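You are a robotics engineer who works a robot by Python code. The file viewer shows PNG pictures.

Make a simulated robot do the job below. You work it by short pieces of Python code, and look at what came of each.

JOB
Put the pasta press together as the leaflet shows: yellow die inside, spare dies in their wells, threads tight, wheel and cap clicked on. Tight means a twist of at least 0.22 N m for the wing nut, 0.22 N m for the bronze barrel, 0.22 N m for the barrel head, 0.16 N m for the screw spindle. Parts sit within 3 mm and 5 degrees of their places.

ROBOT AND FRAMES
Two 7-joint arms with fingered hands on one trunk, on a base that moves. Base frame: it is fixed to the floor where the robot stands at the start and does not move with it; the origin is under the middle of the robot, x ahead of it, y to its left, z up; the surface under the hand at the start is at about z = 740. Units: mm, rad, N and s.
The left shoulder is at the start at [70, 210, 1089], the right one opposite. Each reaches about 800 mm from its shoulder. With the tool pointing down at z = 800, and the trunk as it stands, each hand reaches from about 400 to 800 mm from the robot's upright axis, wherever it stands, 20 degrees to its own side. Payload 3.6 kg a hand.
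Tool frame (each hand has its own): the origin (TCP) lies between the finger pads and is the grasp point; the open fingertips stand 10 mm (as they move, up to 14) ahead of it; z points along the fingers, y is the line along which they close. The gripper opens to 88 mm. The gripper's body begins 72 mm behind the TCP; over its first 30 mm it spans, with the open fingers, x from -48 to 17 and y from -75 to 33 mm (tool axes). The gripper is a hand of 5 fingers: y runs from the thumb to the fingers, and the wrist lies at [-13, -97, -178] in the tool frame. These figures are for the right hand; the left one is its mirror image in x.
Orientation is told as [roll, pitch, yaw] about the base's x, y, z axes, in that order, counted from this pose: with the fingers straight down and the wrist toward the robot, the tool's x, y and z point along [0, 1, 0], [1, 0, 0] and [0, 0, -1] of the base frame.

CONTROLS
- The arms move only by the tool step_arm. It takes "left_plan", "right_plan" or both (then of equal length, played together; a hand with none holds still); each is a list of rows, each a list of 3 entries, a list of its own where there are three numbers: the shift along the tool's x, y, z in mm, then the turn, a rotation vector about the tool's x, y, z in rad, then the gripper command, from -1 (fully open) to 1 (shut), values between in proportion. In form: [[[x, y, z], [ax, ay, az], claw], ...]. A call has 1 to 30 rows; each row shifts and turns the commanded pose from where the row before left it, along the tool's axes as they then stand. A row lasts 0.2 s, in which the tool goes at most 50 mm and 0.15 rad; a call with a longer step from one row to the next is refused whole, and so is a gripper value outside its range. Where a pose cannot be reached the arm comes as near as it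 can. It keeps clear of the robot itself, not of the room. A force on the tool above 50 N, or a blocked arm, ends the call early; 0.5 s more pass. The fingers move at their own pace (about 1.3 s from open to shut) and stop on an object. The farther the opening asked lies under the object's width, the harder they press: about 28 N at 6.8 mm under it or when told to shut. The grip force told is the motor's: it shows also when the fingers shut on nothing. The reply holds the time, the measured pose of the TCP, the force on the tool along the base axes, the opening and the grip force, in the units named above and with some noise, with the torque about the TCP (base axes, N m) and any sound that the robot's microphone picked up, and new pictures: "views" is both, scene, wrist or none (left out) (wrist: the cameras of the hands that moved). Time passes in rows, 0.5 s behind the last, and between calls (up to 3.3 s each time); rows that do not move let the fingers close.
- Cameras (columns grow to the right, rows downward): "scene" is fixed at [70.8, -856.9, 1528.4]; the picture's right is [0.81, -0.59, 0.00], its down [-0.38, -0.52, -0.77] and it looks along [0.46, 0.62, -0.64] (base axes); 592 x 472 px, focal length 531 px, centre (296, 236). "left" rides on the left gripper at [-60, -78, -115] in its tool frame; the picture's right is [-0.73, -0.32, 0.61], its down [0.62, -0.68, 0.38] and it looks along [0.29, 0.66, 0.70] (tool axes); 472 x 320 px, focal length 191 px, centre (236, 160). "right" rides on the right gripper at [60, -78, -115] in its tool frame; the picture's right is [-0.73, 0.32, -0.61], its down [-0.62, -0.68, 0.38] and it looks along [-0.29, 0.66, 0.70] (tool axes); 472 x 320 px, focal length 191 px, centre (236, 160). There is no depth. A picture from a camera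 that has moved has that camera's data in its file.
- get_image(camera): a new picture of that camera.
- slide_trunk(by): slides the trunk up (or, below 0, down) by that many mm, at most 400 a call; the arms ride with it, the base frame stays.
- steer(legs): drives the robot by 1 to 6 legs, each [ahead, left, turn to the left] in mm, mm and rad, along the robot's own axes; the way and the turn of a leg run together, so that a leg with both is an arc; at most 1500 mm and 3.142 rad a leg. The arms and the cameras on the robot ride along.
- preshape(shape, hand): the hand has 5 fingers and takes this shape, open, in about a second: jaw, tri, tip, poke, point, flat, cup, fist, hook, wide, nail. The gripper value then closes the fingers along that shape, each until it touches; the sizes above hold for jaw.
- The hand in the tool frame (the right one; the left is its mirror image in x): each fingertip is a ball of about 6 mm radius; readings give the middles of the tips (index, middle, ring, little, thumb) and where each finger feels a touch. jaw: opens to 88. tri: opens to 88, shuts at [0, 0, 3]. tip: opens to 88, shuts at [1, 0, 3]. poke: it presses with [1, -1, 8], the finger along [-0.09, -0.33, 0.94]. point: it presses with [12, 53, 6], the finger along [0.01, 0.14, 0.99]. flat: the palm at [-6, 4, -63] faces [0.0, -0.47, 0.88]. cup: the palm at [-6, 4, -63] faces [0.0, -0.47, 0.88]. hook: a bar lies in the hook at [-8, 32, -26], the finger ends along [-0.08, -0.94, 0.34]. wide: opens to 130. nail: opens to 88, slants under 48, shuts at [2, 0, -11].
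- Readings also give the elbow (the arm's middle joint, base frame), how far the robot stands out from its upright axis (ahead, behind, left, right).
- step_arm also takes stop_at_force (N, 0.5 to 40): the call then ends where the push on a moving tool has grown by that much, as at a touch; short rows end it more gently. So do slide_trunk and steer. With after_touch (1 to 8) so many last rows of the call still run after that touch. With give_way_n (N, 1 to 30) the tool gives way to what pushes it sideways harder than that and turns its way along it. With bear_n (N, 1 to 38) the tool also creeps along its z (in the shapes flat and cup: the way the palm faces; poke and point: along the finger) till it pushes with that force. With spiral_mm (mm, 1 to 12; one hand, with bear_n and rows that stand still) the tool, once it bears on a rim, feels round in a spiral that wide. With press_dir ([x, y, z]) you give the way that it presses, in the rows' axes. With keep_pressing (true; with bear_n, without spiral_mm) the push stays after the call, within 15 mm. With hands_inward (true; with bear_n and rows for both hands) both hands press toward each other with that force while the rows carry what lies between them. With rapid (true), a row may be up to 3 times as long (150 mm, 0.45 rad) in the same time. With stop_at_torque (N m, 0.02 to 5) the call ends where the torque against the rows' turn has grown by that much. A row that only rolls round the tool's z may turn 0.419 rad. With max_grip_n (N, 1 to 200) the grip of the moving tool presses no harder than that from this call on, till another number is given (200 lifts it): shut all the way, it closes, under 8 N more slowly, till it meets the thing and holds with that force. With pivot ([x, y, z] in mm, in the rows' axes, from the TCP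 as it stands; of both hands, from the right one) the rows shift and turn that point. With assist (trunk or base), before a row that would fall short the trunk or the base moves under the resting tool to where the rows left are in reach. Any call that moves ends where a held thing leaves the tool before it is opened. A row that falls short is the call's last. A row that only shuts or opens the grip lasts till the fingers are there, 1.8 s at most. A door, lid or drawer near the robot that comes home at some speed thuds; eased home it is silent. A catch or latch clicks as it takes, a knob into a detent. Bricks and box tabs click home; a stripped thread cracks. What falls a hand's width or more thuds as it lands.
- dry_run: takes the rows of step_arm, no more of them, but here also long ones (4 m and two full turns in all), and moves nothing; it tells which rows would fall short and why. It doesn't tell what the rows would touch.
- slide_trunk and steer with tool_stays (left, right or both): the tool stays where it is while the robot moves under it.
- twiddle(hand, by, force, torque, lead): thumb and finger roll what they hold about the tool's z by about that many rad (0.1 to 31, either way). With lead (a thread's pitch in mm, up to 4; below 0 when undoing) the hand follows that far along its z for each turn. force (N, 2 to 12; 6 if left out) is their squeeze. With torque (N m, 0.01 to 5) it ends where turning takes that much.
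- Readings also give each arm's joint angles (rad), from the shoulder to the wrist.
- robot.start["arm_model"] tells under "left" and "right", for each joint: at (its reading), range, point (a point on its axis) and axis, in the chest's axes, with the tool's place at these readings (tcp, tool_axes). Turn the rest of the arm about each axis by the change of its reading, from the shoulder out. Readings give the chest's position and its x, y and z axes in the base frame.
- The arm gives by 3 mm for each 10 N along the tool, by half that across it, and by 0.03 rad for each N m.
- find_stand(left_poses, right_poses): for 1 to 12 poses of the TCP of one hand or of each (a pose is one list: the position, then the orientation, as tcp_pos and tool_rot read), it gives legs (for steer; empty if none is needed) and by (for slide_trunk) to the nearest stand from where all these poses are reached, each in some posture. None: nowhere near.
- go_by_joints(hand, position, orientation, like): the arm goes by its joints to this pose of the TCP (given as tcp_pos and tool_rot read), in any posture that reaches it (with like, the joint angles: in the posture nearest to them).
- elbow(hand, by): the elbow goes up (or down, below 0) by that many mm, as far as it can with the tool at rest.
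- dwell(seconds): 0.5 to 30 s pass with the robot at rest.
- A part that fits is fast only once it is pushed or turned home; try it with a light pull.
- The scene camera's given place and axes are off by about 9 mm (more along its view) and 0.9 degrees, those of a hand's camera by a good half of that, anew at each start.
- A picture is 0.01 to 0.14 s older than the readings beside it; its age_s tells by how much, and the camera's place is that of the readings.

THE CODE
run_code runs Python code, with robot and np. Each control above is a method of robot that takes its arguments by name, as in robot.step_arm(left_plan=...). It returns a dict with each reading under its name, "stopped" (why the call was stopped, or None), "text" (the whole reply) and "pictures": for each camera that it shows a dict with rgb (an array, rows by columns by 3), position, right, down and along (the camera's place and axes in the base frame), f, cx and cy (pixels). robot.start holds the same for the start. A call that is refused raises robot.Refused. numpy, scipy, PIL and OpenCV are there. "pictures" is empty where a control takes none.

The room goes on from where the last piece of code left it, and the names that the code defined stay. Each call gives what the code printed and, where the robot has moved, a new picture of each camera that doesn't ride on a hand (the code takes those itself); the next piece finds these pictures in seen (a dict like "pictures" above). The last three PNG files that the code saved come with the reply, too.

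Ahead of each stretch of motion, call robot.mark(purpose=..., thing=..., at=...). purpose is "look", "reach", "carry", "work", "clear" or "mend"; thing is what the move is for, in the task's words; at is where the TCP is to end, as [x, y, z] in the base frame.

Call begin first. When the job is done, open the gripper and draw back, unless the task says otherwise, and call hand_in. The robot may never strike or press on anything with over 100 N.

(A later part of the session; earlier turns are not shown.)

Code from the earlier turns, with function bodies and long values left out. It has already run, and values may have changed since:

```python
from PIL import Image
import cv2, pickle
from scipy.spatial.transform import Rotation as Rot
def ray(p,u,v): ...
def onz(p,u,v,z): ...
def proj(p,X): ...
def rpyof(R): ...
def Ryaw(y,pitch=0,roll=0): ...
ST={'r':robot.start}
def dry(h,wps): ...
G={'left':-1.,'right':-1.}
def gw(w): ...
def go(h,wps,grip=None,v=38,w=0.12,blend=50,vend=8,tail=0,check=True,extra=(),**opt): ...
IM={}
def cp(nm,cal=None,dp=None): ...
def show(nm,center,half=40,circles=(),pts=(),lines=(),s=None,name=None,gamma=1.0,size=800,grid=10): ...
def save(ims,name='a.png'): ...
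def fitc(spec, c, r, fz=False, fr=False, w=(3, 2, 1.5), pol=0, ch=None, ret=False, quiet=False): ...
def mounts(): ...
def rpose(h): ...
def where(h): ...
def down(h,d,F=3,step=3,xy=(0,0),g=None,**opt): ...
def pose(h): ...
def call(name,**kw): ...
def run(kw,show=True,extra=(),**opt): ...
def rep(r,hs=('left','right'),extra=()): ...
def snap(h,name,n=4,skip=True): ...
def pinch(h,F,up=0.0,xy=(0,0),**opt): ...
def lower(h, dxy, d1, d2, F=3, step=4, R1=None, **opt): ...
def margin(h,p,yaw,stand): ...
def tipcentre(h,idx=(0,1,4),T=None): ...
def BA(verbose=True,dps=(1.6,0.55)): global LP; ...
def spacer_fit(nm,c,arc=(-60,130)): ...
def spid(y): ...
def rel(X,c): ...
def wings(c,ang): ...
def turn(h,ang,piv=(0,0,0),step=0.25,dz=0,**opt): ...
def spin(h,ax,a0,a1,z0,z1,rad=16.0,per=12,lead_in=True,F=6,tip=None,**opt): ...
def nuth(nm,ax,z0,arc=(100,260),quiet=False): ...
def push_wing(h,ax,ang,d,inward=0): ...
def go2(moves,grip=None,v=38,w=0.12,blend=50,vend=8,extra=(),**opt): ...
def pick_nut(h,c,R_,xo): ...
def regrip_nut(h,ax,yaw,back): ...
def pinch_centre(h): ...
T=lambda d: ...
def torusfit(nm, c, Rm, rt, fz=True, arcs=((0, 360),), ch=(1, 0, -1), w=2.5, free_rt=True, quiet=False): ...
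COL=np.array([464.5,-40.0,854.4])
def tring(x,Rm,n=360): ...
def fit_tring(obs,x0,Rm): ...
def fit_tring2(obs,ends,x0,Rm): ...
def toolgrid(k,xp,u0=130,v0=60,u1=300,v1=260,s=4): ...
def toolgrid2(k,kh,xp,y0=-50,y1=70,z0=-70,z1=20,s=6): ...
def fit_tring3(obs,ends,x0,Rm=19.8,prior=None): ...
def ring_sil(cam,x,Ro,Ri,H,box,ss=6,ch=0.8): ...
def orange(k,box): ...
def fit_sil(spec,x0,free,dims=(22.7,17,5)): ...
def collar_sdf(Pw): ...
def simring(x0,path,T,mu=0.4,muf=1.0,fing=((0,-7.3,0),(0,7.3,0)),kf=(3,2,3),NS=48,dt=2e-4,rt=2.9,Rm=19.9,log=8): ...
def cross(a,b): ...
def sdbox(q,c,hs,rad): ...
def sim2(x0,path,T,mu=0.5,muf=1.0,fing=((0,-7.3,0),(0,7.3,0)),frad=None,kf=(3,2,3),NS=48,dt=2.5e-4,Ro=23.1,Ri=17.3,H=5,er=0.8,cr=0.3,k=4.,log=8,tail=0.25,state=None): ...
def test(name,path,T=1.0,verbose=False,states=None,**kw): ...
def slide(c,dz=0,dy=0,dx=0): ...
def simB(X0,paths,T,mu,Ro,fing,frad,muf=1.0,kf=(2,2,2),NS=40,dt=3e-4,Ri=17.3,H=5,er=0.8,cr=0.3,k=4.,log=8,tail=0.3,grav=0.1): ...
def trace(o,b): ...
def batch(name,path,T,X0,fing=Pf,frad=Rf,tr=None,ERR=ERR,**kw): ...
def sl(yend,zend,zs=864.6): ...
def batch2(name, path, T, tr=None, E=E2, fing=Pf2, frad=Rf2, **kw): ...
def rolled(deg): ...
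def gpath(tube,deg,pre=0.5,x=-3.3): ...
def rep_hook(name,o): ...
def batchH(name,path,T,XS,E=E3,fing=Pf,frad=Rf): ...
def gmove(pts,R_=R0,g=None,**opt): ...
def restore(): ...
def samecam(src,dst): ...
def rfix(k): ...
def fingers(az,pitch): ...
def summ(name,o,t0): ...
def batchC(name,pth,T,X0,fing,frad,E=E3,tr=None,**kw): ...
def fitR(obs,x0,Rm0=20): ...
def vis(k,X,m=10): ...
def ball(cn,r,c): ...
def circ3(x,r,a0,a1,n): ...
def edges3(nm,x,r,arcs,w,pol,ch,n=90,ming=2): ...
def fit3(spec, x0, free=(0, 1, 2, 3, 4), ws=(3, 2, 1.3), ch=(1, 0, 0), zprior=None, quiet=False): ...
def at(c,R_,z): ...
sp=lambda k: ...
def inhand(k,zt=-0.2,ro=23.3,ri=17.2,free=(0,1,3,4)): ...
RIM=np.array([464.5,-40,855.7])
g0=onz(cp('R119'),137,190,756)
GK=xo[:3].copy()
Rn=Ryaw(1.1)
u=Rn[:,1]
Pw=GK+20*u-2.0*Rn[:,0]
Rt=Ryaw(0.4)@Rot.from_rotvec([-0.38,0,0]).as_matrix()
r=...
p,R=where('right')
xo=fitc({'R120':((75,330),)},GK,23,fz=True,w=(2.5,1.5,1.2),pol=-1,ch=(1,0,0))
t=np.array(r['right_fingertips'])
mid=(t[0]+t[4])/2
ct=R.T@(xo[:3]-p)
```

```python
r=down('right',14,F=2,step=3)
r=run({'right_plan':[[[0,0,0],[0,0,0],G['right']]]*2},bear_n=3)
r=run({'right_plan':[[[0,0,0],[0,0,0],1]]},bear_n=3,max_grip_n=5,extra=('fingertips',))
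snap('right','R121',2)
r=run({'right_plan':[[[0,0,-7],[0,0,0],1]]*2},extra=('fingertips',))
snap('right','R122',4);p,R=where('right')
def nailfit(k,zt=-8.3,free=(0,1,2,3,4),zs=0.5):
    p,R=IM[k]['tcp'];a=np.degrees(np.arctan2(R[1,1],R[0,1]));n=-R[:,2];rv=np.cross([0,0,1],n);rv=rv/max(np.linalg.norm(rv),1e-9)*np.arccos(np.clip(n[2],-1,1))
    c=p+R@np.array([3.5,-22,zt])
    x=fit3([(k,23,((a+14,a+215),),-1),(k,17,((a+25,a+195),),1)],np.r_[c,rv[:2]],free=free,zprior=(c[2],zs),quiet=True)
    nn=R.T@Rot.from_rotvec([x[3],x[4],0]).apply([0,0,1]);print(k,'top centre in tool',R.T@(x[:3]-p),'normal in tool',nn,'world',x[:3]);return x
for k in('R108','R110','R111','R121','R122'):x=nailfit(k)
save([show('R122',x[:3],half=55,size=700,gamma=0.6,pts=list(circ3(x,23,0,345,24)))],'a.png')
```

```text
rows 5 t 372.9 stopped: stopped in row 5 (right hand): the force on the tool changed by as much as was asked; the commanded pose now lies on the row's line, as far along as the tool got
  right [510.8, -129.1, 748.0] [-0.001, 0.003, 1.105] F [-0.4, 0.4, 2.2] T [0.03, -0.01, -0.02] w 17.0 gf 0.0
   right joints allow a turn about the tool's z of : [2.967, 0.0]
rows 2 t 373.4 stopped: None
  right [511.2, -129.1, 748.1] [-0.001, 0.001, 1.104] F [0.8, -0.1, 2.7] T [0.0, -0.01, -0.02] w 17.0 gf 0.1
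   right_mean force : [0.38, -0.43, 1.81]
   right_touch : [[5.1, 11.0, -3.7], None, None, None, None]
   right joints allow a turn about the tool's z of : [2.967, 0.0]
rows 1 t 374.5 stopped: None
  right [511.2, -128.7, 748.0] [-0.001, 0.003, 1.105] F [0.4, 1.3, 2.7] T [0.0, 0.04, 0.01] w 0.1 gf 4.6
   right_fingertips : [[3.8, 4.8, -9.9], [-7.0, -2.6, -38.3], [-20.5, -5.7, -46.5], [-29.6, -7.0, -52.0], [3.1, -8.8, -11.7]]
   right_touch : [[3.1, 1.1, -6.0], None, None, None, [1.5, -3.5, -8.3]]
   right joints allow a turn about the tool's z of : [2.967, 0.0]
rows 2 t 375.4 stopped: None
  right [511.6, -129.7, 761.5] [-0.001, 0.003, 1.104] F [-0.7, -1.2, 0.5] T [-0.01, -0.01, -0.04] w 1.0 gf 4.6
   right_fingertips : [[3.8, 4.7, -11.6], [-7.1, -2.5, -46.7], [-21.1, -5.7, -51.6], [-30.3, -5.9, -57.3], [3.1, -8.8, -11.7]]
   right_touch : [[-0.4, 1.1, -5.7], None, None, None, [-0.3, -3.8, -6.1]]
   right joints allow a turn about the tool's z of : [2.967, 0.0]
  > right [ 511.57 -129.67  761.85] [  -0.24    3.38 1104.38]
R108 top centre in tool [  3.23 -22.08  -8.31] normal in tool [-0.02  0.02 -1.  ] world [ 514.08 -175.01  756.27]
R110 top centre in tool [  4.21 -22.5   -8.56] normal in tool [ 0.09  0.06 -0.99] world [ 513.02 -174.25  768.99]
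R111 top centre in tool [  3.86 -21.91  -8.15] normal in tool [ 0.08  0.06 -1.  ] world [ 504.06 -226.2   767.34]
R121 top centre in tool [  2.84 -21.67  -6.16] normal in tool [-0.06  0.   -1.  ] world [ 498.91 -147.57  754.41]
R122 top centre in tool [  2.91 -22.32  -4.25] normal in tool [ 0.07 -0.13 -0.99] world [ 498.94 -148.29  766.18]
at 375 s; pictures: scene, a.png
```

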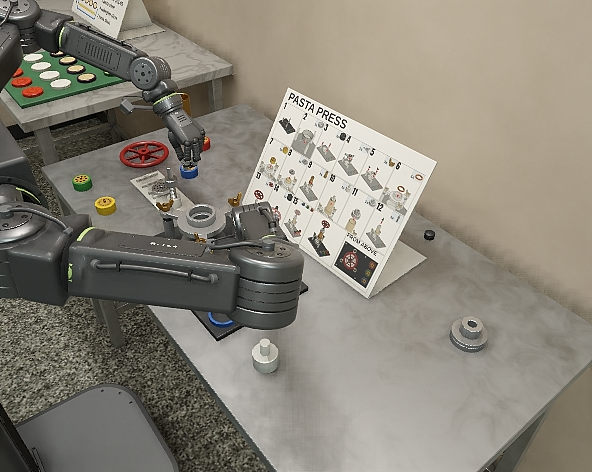

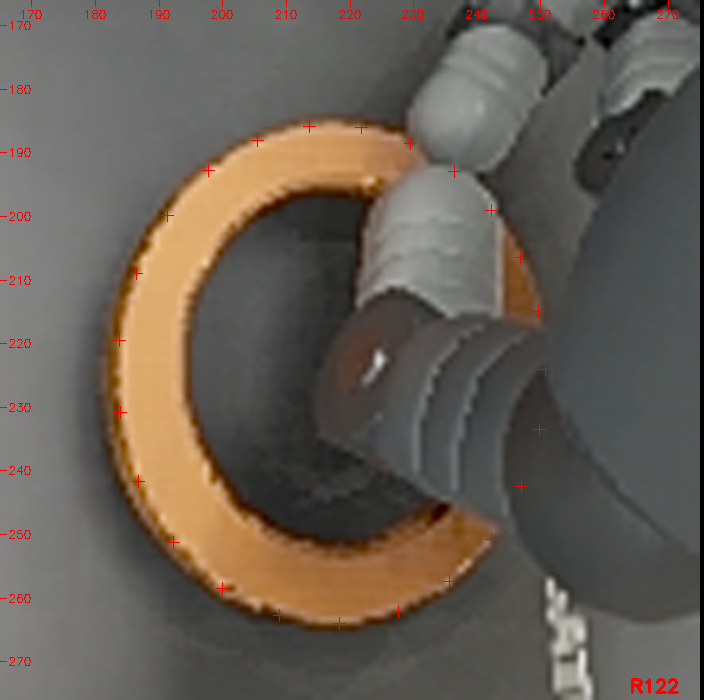

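```python
r=call('dwell',seconds=2);print(r['right_fingertips'],r.get('right_touch'),r['right_gripper_width'])
snap('right','R123',4)
for k in('R122','R123'):x=nailfit(k,zt=-4.5)
save([show('R122',x[:3],half=55,size=700,gamma=0.6),show('R123',x[:3],half=55,size=700,gamma=0.6,pts=list(circ3(x,23,0,345,24)))],'a.png')
```

```text
[[3.6, 5.6, -11.0], [-7.7, -2.5, -48.1], [-21.4, -5.0, -52.6], [-31.4, -5.5, -58.3], [3.1, -8.8, -11.7]] [[-0.3, -0.4, -6.0], None, None, None, [-0.5, -4.7, -6.0]] 0.9
R122 top centre in tool [  2.92 -22.33  -4.34] normal in tool [ 0.07 -0.13 -0.99] world [ 498.93 -148.29  766.27]
R123 top centre in tool [  3.41 -22.15  -3.22] normal in tool [ 0.09 -0.18 -0.98] world [ 498.69 -147.89  765.11]
at 377 s; pictures: scene, a.png
```

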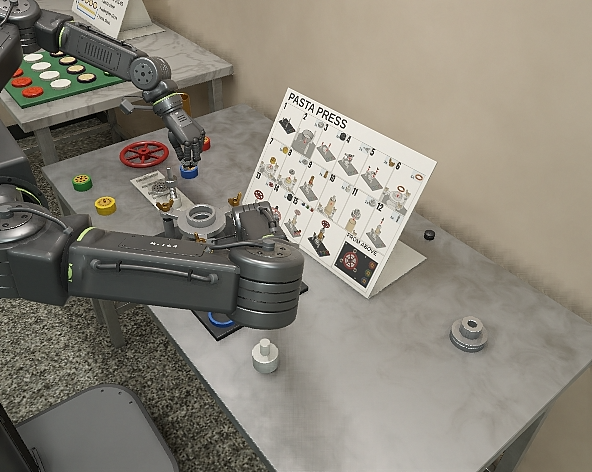

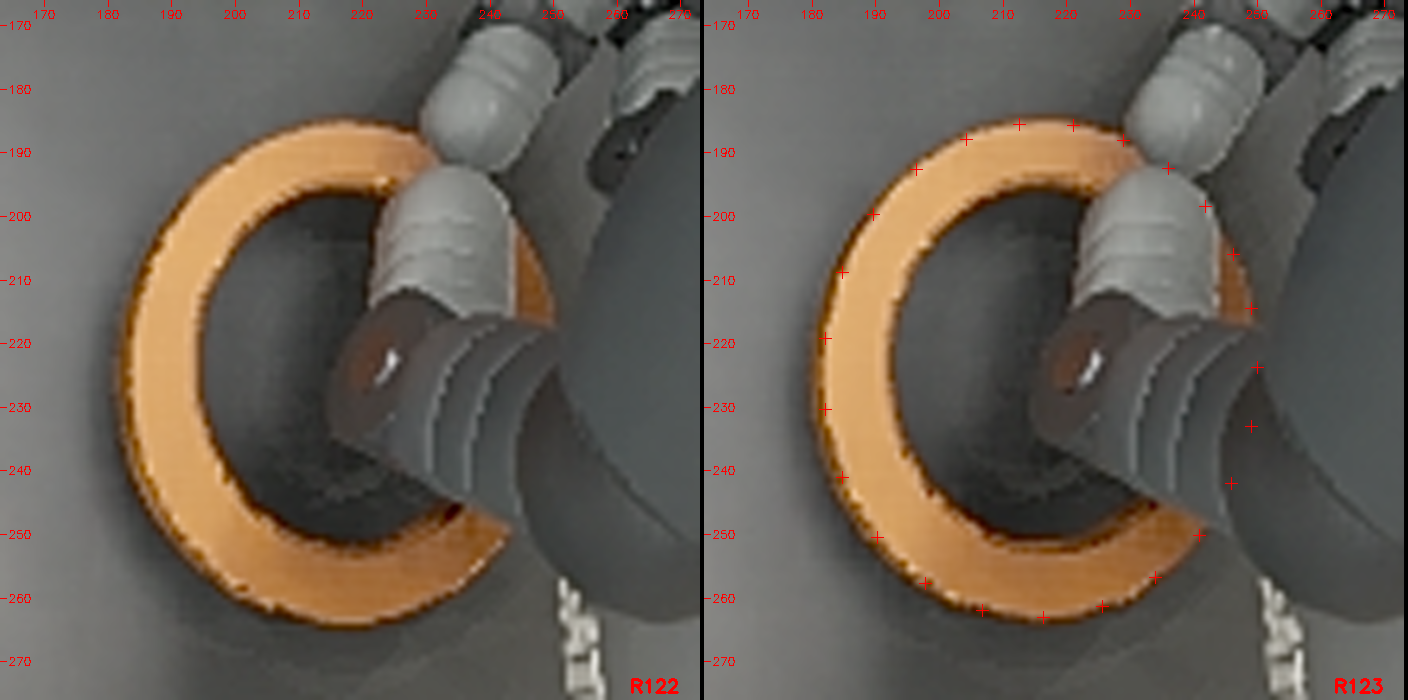

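```python
for k in('R124','R125'):
    r=call('dwell',seconds=2);print(r['t'],r['right_fingertips'][0],r['right_fingertips'][4],r.get('right_touch'),r['right_gripper_width'])
    snap('right',k,3);x=nailfit(k,zt=-3.2)
save([show('R123',x[:3],half=55,size=700,gamma=0.6),show('R125',x[:3],half=55,size=700,gamma=0.6,pts=list(circ3(x,23,0,345,24)))],'a.png')
```

```text
379.4 [3.6, 5.6, -11.0] [3.1, -8.8, -11.7] [[-0.1, 0.0, -6.7], None, None, None, [-0.6, -4.7, -6.3]] 0.9
R124 top centre in tool [  3.4  -22.11  -3.14] normal in tool [ 0.09 -0.18 -0.98] world [ 498.75 -147.85  765.02]
381.4 [3.6, 5.6, -11.0] [3.1, -8.8, -11.7] [[-0.4, 0.3, -6.0], None, None, None, [-0.5, -4.4, -6.1]] 0.9
R125 top centre in tool [  3.4  -22.11  -3.14] normal in tool [ 0.09 -0.18 -0.98] world [ 498.78 -147.85  765.02]
at 381 s; pictures: scene, a.png
```

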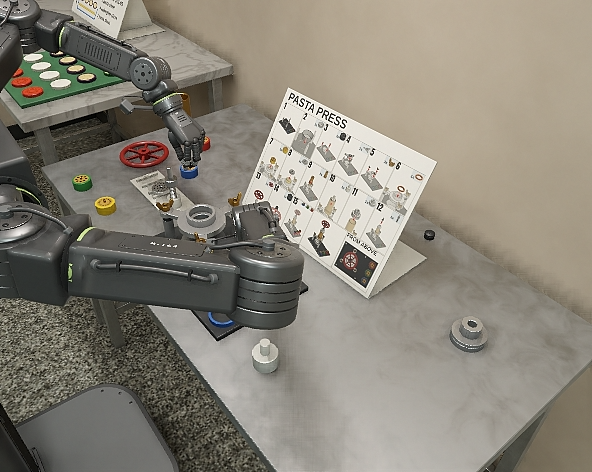

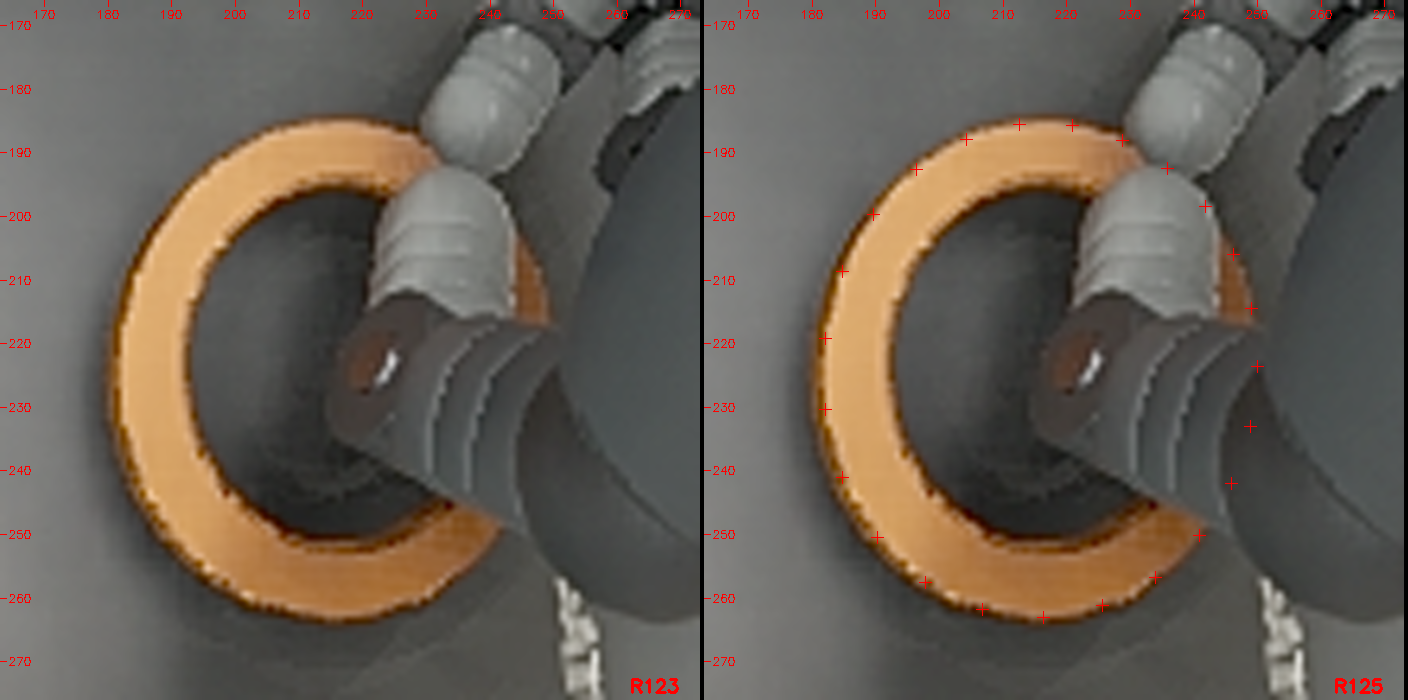

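```python
RC=np.array([3.4,-22.1,-3.15]);RN=np.array([0.09,-0.18,-0.98]);RN/=np.linalg.norm(RN)
def ringpose(c,az,th,RC=RC,RN=RN):
    e1=np.array([1.5,-2.3,-6.9])-RC;e1-=RN*(e1@RN);e1/=np.linalg.norm(e1);A=np.c_[e1,np.cross(RN,e1),RN]
    uu=np.array([np.cos(az),np.sin(az),0]);z=np.array([0,0,1.]);w1=np.cos(th)*uu+np.sin(th)*z;w3=-np.sin(th)*uu+np.cos(th)*z
    R_=np.c_[w1,np.cross(w3,w1),w3]@A.T
    return np.array(c,float)-R_@RC,R_
AZ=0.55;TH=np.radians(20);uu=np.array([np.cos(AZ),np.sin(AZ),0])
ph,Rh=ringpose(np.r_[COL[:2],871.5]-1.8*uu,AZ,TH);print(ph,rpyof(Rh))
p,R=pose('right');Rm=R@Rot.from_rotvec(0.5*Rot.from_matrix(R.T@Rh).as_rotvec()).as_matrix()
robot.mark(purpose='carry',thing='gasket',at=(ph-[0,0,20]).round().tolist())
r=go('right',[(np.array([511,-127,888]),Rm),(ph+[2,-8,14],Rh),(ph,Rh)],v=26,blend=[40,12],vend=5,extra=('fingertips',))
snap('right','R126',5);snap('left','L126',6);p,R=where('right')
x=nailfit('R126',zt=-3.15)
save([show('R126',RIM+[0,0,8],half=60,size=780,gamma=0.8,circles=[(RIM,29),(RIM,24.5)],pts=list(circ3(x,23,0,345,24))),show('L126',RIM+[0,0,8],half=40,size=780,gamma=0.8,circles=[(RIM,29),(RIM,24.5)],pts=list(circ3(x,23,0,345,24)))],'a.png')
```

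```text
[482.59 -29.78 871.87] [ 0.05 -0.17  0.66]
rows 11 t 384.1 stopped: None
  right [483.1, -30.8, 870.5] [0.054, -0.169, 0.656] F [0.3, 0.1, 1.0] T [0.04, -0.02, 0.01] w 0.1 gf 5.0
   right_fingertips : [[3.6, 4.0, -9.5], [-7.7, -2.5, -48.1], [-21.4, -5.0, -52.6], [-31.4, -5.5, -58.3], [2.9, -9.0, -12.5]]
   right_touch : [[1.4, -0.4, -7.3], None, None, None, [2.2, -4.5, -5.3]]
   right joints allow a turn about the tool's z of : [2.618, -0.524]
  > right [483.09 -30.57 871.  ] [  54.12 -168.02  657.23]
R126 top centre in tool [  2.81 -21.38  -0.22] normal in tool [ 0.06 -0.09 -0.99] world [464.64 -41.27 867.79]
at 384 s; pictures: scene, a.png
```

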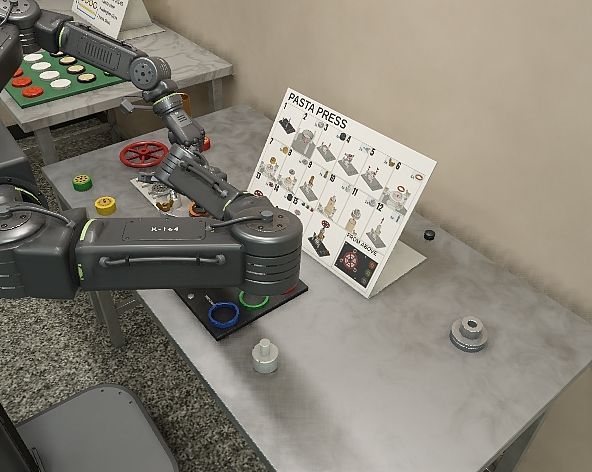

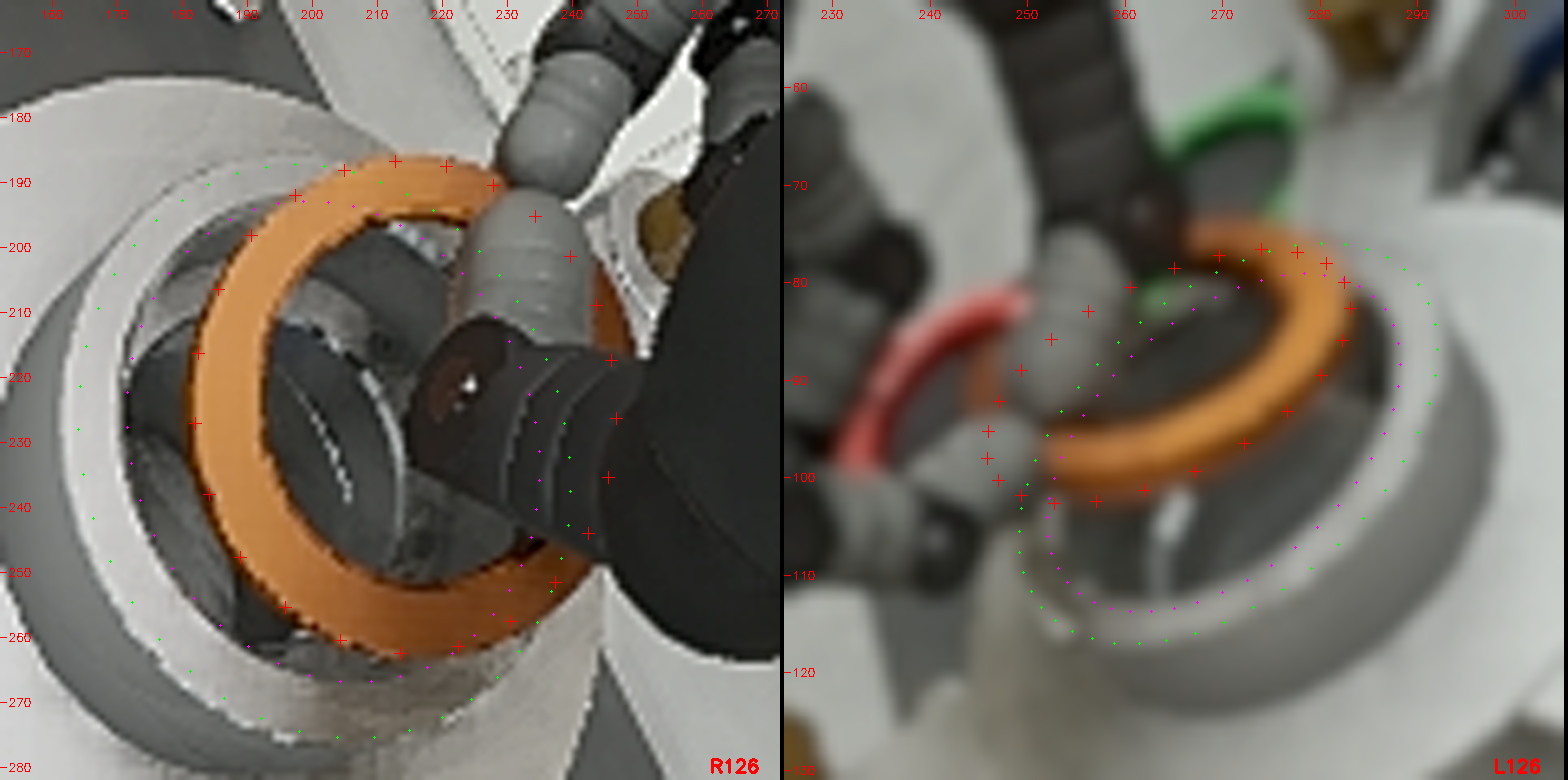

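```python
def ringworld(k):
    p,R=IM[k]['tcp'];n=R@RN;rv=np.cross([0,0,1],n);rv=rv/np.linalg.norm(rv)*np.arccos(n[2]);return np.r_[p+R@RC,rv[:2]]
xw=ringworld('R126');print(xw)
a=IM['R125']['rgb'].astype(float);b=IM['R126']['rgb'].astype(float)
oa=np.clip((a[...,0]-a[...,2])/90,0,1)[175:275,170:260];ob=np.clip((b[...,0]-b[...,2])/90,0,1)[175:275,170:260]
print('shift',cv2.phaseCorrelate(oa,ob))
co=fitc({'R126':((95,235),)},RIM,29.5,fz=True,w=(2.5,1.5,1.2),pol=-1)
ci=fitc({'R126':((150,225),)},co[:3],24,fz=True,fr=True,w=(2.5,1.5,1.2),pol=1)
co2=fitc({'R119':((235,350),)},RIM,29,fz=True,w=(4,2,1.2),pol=-1)
Image.fromarray(show('R126',RIM+[0,0,8],half=58,size=1100,gamma=0.9,circles=[(co[:3],co[3]),(co[:3],24.9),(co[:3]-[0,0,1.3],23.6),([*co[:2],839.5],18)],pts=list(circ3(xw,23,0,345,24)))).save('a.png')
Image.fromarray(show('R119',(60,60),half=60,size=1000,gamma=0.9,circles=[(co2[:3],co2[3]),(co2[:3],24.9),(co2[:3]-[0,0,1.3],23.6),([*co2[:2],839.5],18),([*co2[:2],839.5],23.6)])).save('b.png')
```

```text
[463.42 -41.67 870.59   0.18  -0.3 ]
shift ((0.09975382324835635, 0.30647194250894216), 0.9202536571814374)
circle [463.69 -39.77 855.7   29.66] n 22 med 0.11
circle [463.32 -39.92 855.7   24.  ] n 12 med 0.11
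circle [463.61 -38.42 855.7   29.46] n 19 med 0.22
at 384 s; pictures: a.png, b.png
```

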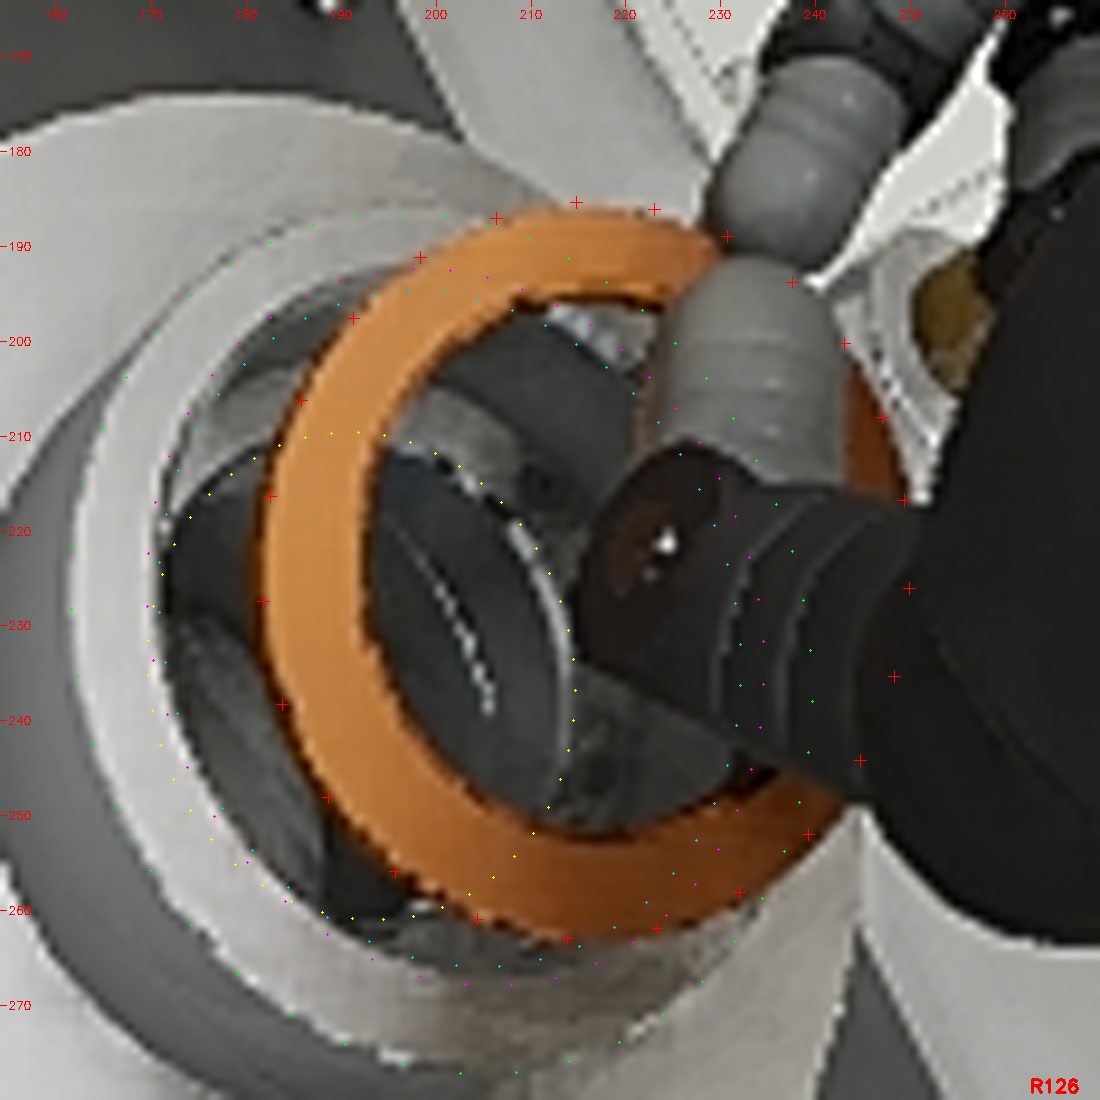

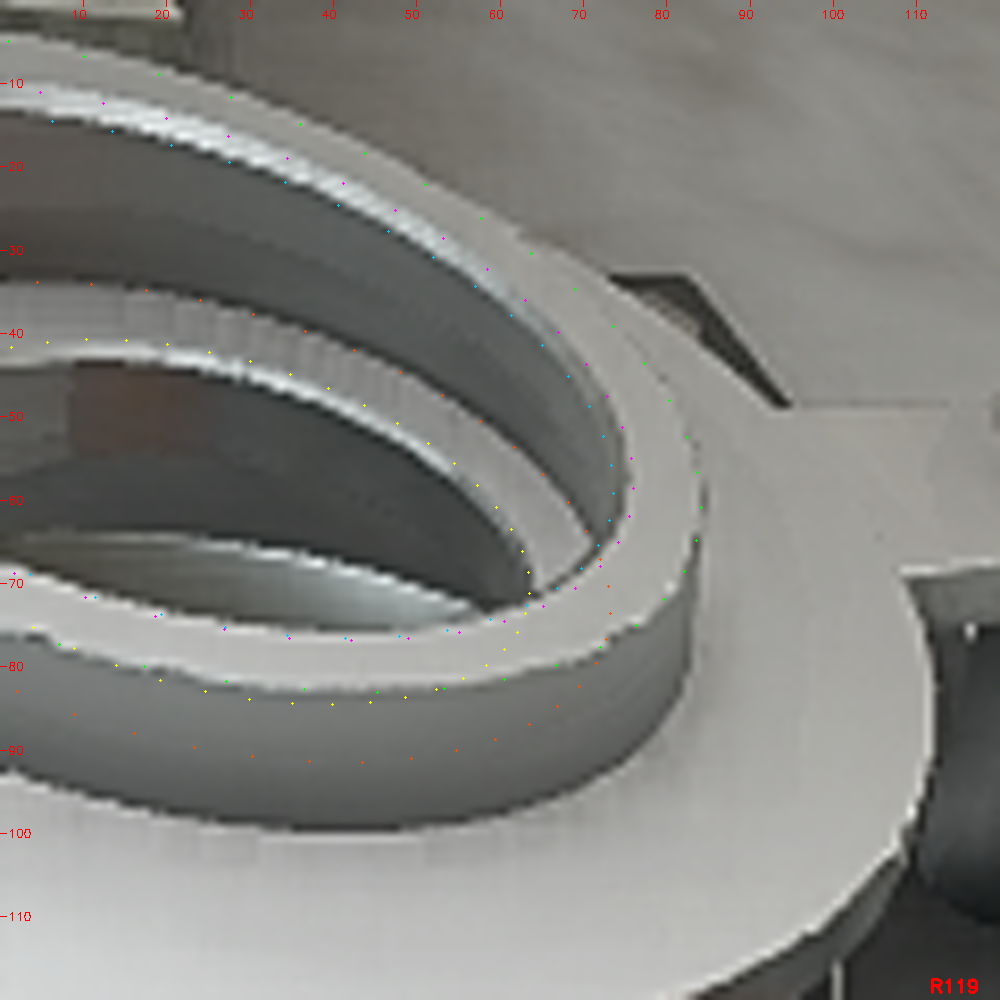

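```python
cl=fitc({'L118':None},RIM-[0,0,1.0],23.9,fz=True,w=(2,1.5,1.2),pol=1)
cl2=fitc({'L126':((85,250),)},cl[:3],cl[3],fz=True,fr=True,w=(1.5,1.2),pol=1)
print(IM['L118']['position'],IM['L126']['position'])
def relring(kr,kl,cR,cL):
    xw=ringworld(kr);n=Rot.from_rotvec([xw[3],xw[4],0]).apply([0,0,1]);mid=xw[:3]-2*n
    x0=np.r_[mid+np.r_[cL[:2]-cR[:2],0],xw[3:5]]
    uv=proj(cp(kl),x0[:3]);box=(int(uv[0]-24),int(uv[1]-22),int(uv[0]+24),int(uv[1]+22))
    U,V=np.meshgrid(np.arange(box[0],box[2]),np.arange(box[1],box[3]));m=((U>uv[0]+4)|((U>uv[0]-10)&(V>uv[1]+4))).astype(float)
    x,c=fit_sil({kl:(box,m,1.1)},x0,[0,1,5,6],dims=(23,17,4));print('left fit',x,c)
    oL=cp(kl)['position']-np.r_[cL[:2],0];dL=x[:3]-cp(kl)['position'];dL/=np.linalg.norm(dL)
    oR=cp(kr)['position']-np.r_[cR[:2],0];dR=mid-cp(kr)['position'];dR/=np.linalg.norm(dR)
    t=np.linalg.lstsq(np.c_[dR,-dL],oL-oR,rcond=None)[0];A=oR+t[0]*dR;B=oL+t[1]*dL
    print('mid by right alone',mid-np.r_[cR[:2],0],'crossed',A,B);return A,x,box
A,xl,box=relring('R126','L126',co,cl2)
n=Rot.from_rotvec([xl[3],xl[4],0]).apply([0,0,1]);xt=np.r_[xl[:3]+2*n,xl[3:5]]
save([show('L126',RIM+[0,0,8],half=30,size=800,gamma=0.9,circles=[(cl2[:3],cl2[3])],pts=list(circ3(xt,23,0,345,24))+list(circ3(xt,17,0,345,24)))],'a.png')
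```

```text
circle [464.1  -39.72 854.7   23.36] n 59 med 0.15
circle [463.93 -41.08 854.7   23.36] n 22 med 0.12
[ 428.26  148.53 1007.69] [ 428.08  148.61 1007.38]
left fit [467.46 -44.8  868.71   0.18  -0.3   28.6   15.8    4.  ] 6.737092858708537
mid by right alone [  0.32  -1.53 868.71] crossed [  1.01  -1.49 867.86] [  3.29  -2.4  869.68]
at 384 s; pictures: a.png
```

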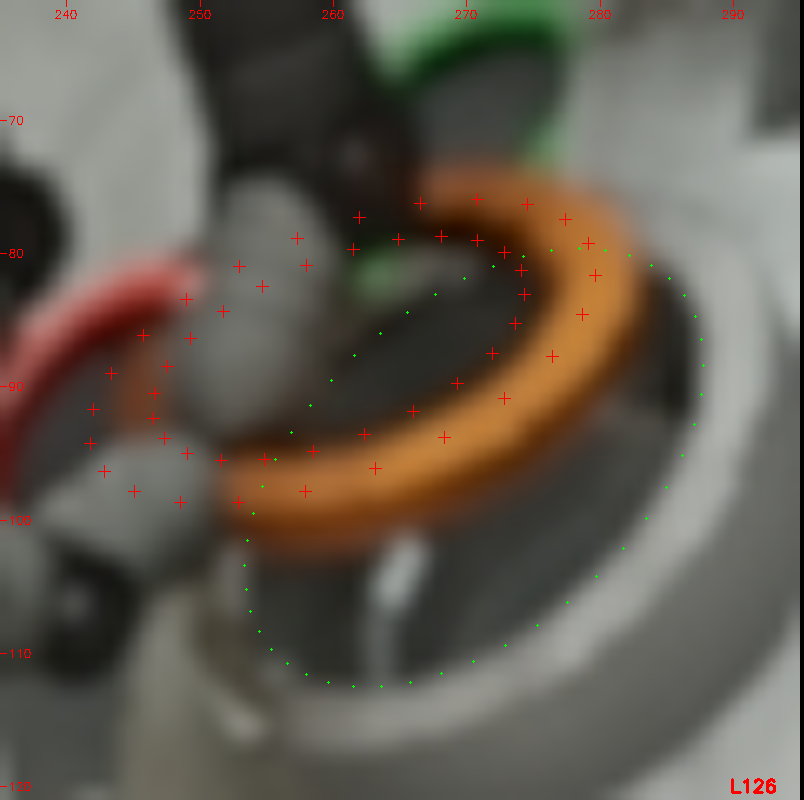

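```python
LPOSE=(IM['L118']['position'].copy(),np.c_[IM['L118']['right'],IM['L118']['down'],IM['L118']['along']])
def lfix(k):
    IM[k]['position']=LPOSE[0].copy();IM[k]['right'],IM[k]['down'],IM[k]['along']=LPOSE[1].T;IM[k].pop('R',None)
lfix('L126')
g=lambda k:IM[k]['rgb'].astype(float).mean(2)[85:150,288:345]
print('left image shift',cv2.phaseCorrelate(g('L118'),g('L126')))
def relring(kr,kl,cR,cL,arcs=((65,200),)):
    xw=ringworld(kr);x0=xw.copy();x0[:2]+=cL[:2]-cR[:2]
    x=fit3([(kl,23.2,arcs,-1),(kl,16.8,arcs,1)],x0,free=(0,1),ws=(2,1.5,1.2),ch=(0.6,0.4,0))
    oL=cp(kl)['position']-np.r_[cL[:2],0];dL=x[:3]-cp(kl)['position'];dL/=np.linalg.norm(dL)
    oR=cp(kr)['position']-np.r_[cR[:2],0];dR=xw[:3]-cp(kr)['position'];dR/=np.linalg.norm(dR)
    t=np.linalg.lstsq(np.c_[dR,-dL],oL-oR,rcond=None)[0];A=oR+t[0]*dR;B=oL+t[1]*dL
    print('top centre by right alone',xw[:3]-np.r_[cR[:2],0],'left alone',x[:3]-np.r_[cL[:2],0],'crossed',A,B);return A,x
A,xl=relring('R126','L126',co,cl)
save([show('L126',RIM+[0,0,8],half=30,size=800,gamma=0.9,circles=[(cl[:3],cl[3])],pts=list(circ3(xl,23,0,345,24))+list(circ3(xl,17,0,345,24)))],'a.png')
```

```text
left image shift ((-0.15555328382271583, -0.11703994247753968), 0.9657327622846822)
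ring [464.41 -42.48 870.59] tilt deg [ 10.51 -17.14] n 60 med 0.15
top centre by right alone [ -0.27  -1.89 870.59] left alone [  0.31  -2.76 870.59] crossed [ -0.32  -1.9  870.64] [  0.2   -2.12 871.06]
at 384 s; pictures: a.png
```

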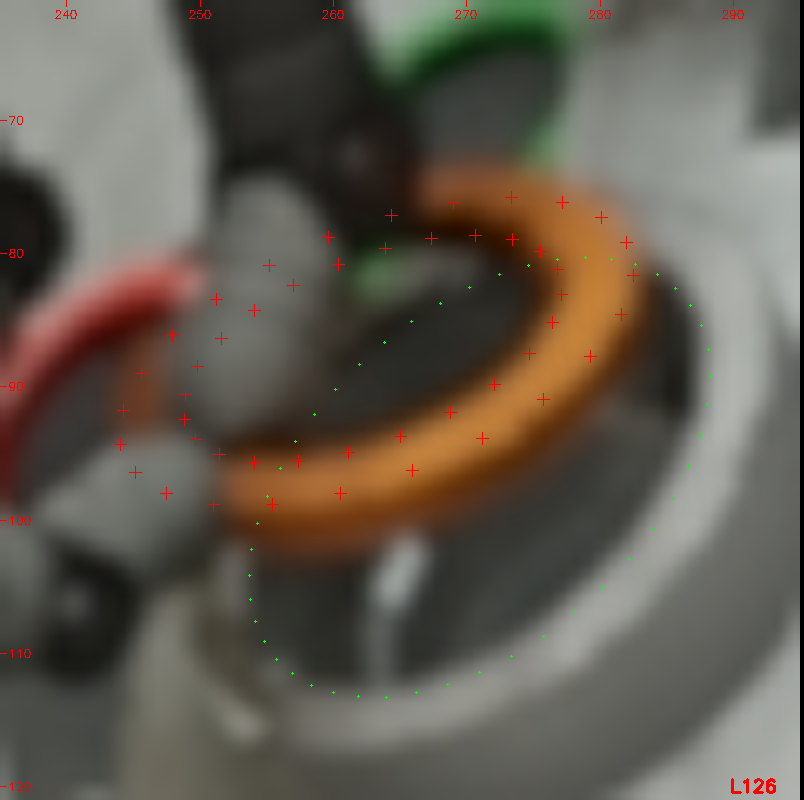

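```python
vv=np.array([-uu[1],uu[0],0])
def mv(h,d,n=2,F=2,**opt):
    p,R=pose(h);d=np.array(d,float)
    ds=[d/n]*n if d.ndim==1 else list(d)
    if F:opt['stop_at_force']=F
    return run({h+'_plan':[[[float(a) for a in R.T@e],[0,0,0],G[h]] for e in ds]},**opt)
def gcheck(i,arcs=((65,200),)):
    kr,kl='R%d'%i,'L%d'%i;snap('right',kr,4);snap('left',kl,5);lfix(kl)
    c=fitc({kr:((95,235),)},[463.7,-39.8,855.7],29.66,fz=True,fr=True,w=(2.5,1.5,1.2),pol=-1)
    a=IM['R126']['rgb'].astype(float);b=IM[kr]['rgb'].astype(float)
    oa=np.clip((a[...,0]-a[...,2])/90,0,1)[175:275,170:260];ob=np.clip((b[...,0]-b[...,2])/90,0,1)[175:275,170:260];print('in-hand shift px',np.round(cv2.phaseCorrelate(oa,ob)[0],2))
    xw=ringworld(kr);d=xw[:3]-np.r_[c[:2],0];print('right: u %.2f v %.2f z %.2f'%(d@uu,d@vv,d[2]))
    try:
        A,xl=relring(kr,kl,c,cl,arcs)
    except Exception as e:print(e);xl=xw
    save([show(kr,RIM+[0,0,3],half=58,size=780,gamma=0.9,circles=[(c[:3],c[3]),(c[:3]-[0,0,1.3],23.6)],pts=list(circ3(xw,23,0,345,24))),show(kl,RIM+[0,0,3],half=30,size=780,gamma=0.9,circles=[(cl[:3],cl[3])],pts=list(circ3(xl,23,0,345,24)))],'a.png')
r=mv('right',[1.65*vv+0.45*uu+[0,0,-2],[0,0,-3.5],[0,0,-3.5]],F=1.5)
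gcheck(127)
```

```text
rows 3 t 385.1 stopped: None
  right [481.6, -26.5, 861.7] [0.052, -0.17, 0.659] F [0.8, -0.3, 0.6] T [0.0, 0.03, 0.02] w 0.1 gf 4.9
   right_touch : [[1.8, 1.1, -6.8], None, None, None, [3.0, -4.7, -6.3]]
   right joints allow a turn about the tool's z of : [2.443, -0.524]
circle [464.01 -40.58 855.7   29.66] n 23 med 0.2
in-hand shift px [ 0.5  -0.17]
right: u -0.67 v 1.64 z 861.55
ring [464.03 -39.59 861.55] tilt deg [ 10.53 -17.16] n 53 med 0.22
top centre by right alone [ -1.43   1.05 861.55] left alone [ -0.06   0.12 861.55] crossed [ -1.11   1.07 861.16] [ -0.15   0.62 861.94]
at 385 s; pictures: scene, a.png
```

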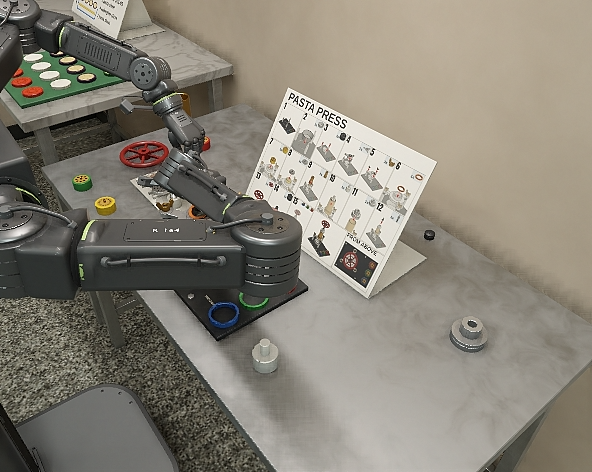

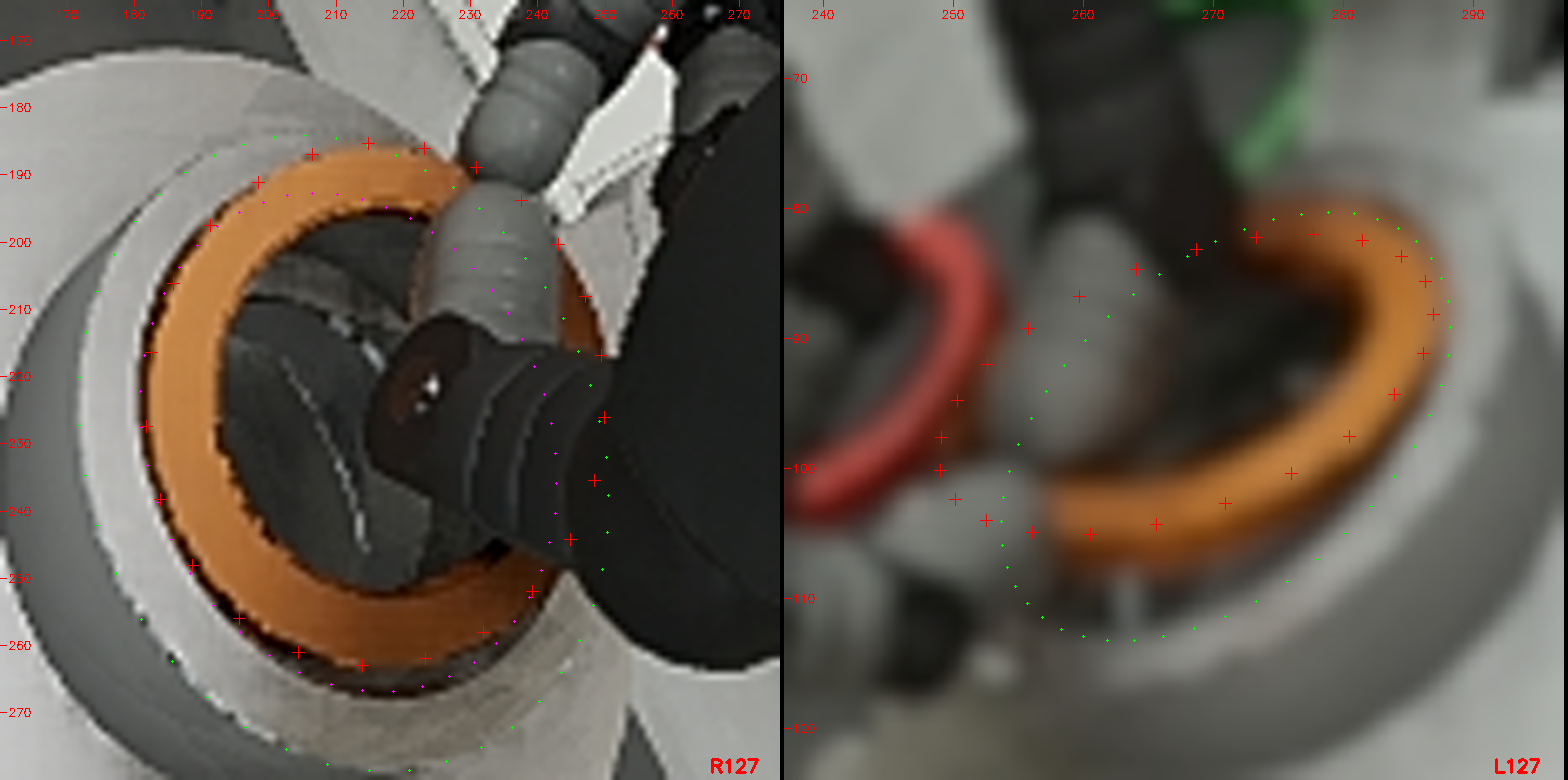

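```python
r=mv('right',[-0.9*vv-0.4*uu+[0,0,-0.5],[0,0,-2.3],[0,0,-2.3]],F=1.5)
gcheck(128,arcs=((50,150),))
```

```text
rows 3 t 386.2 stopped: None
  right [481.9, -28.2, 856.9] [0.055, -0.169, 0.66] F [0.3, -0.2, -0.5] T [0.03, -0.01, -0.01] w 0.1 gf 5.2
   right_touch : [[2.5, -0.2, -7.3], None, None, None, [3.1, -4.9, -6.0]]
   right joints allow a turn about the tool's z of : [2.443, -0.524]
circle [464.17 -40.57 855.7   29.66] n 23 med 0.19
in-hand shift px [ 0.77 -0.48]
right: u -1.16 v 1.04 z 856.47
ring [463.79 -40.04 856.47] tilt deg [ 10.57 -17.15] n 39 med 0.14
top centre by right alone [ -1.54   0.28 856.47] left alone [ -0.31  -0.32 856.47] crossed [ -1.15   0.31 856.01] [ -0.35  -0.09 856.66]
at 386 s; pictures: scene, a.png
```

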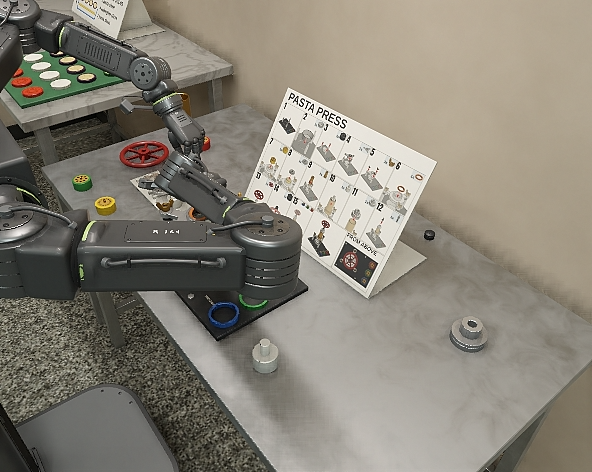

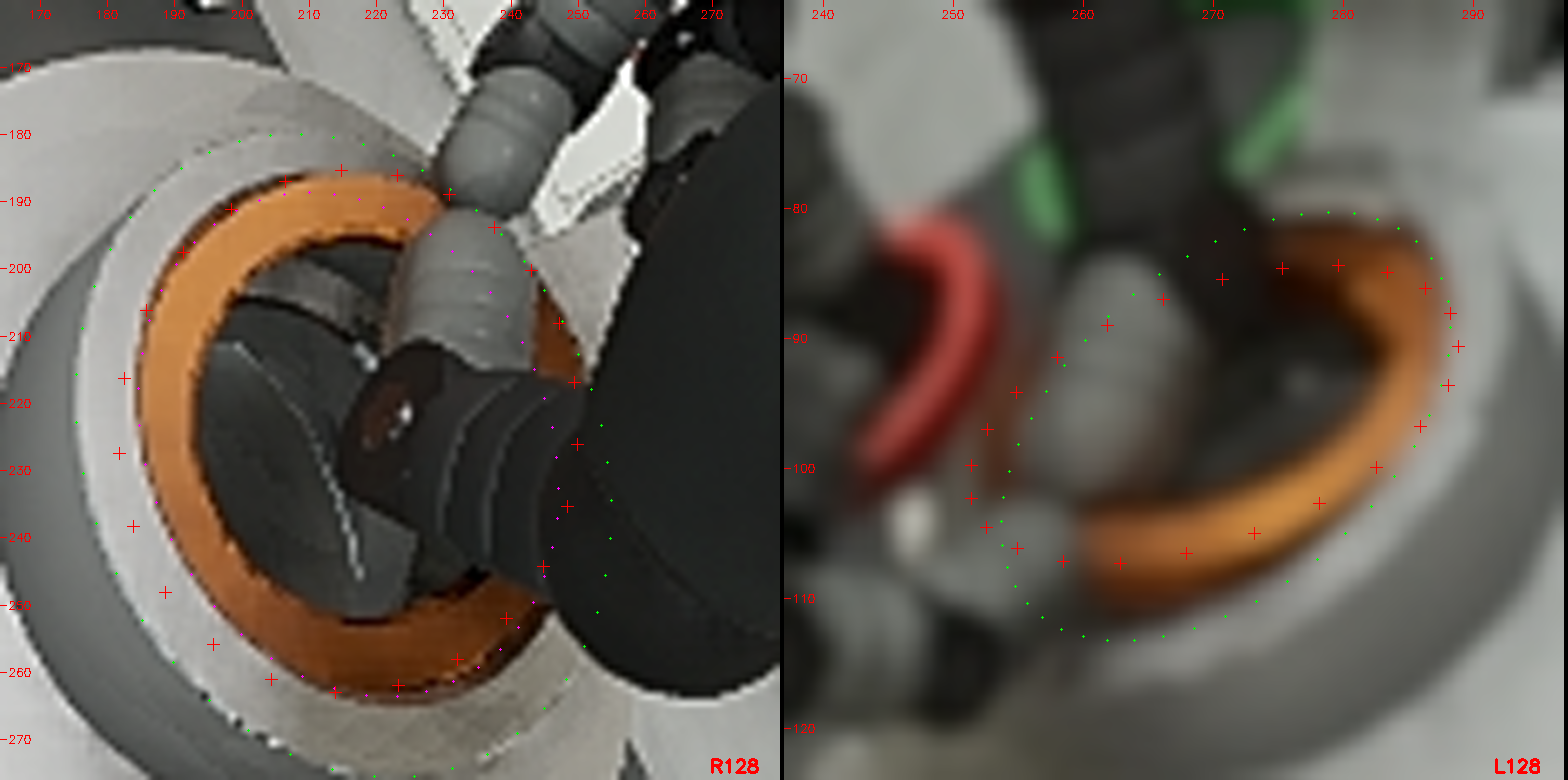

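```python
r=mv('right',[-0.2*vv-0.2*uu+[0,0,-1.8],-0.3*uu+[0,0,-1.6],-0.5*uu+[0,0,-1.3]],F=1.5)
gcheck(129,arcs=((50,120),))
r=call('dwell',seconds=0.5);rep(r,['right'])
```

```text
rows 3 t 387.7 stopped: stopped in row 3 (right hand): the force on the tool changed by as much as was asked; the commanded pose now lies on the row's line, as far along as the tool got
  right [479.9, -27.9, 851.4] [0.053, -0.17, 0.658] F [1.0, 1.4, -0.2] T [-0.03, 0.06, -0.04] w 0.8 gf 4.7
   right_touch : [[-0.1, 1.2, -4.9], None, None, None, [-1.4, -3.3, -6.0]]
   right joints allow a turn about the tool's z of : [2.443, -0.698]
circle [462.62 -40.29 855.7   29.66] n 23 med 0.21
in-hand shift px [3.6  1.72]
right: u -1.42 v 1.49 z 851.17
ring [461.69 -36.05 851.17] tilt deg [ 10.54 -17.17] n 21 med 0.16
top centre by right alone [ -1.99   0.53 851.17] left alone [ -2.41   3.67 851.17] crossed [ -0.92   0.6  849.89] [ -2.01   1.18 849.02]
t 388.2 stopped: None
  right [479.9, -28.0, 851.5] [0.053, -0.17, 0.658] F [1.9, 2.3, -0.2] T [0.05, 0.03, -0.01] w 0.8 gf 4.7
   right_mean force : [1.75, 0.97, 0.77]
   right_touch : [[0.5, 1.7, -4.0], None, None, None, [-1.5, -3.7, -5.5]]
at 388 s; pictures: scene, a.png
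```

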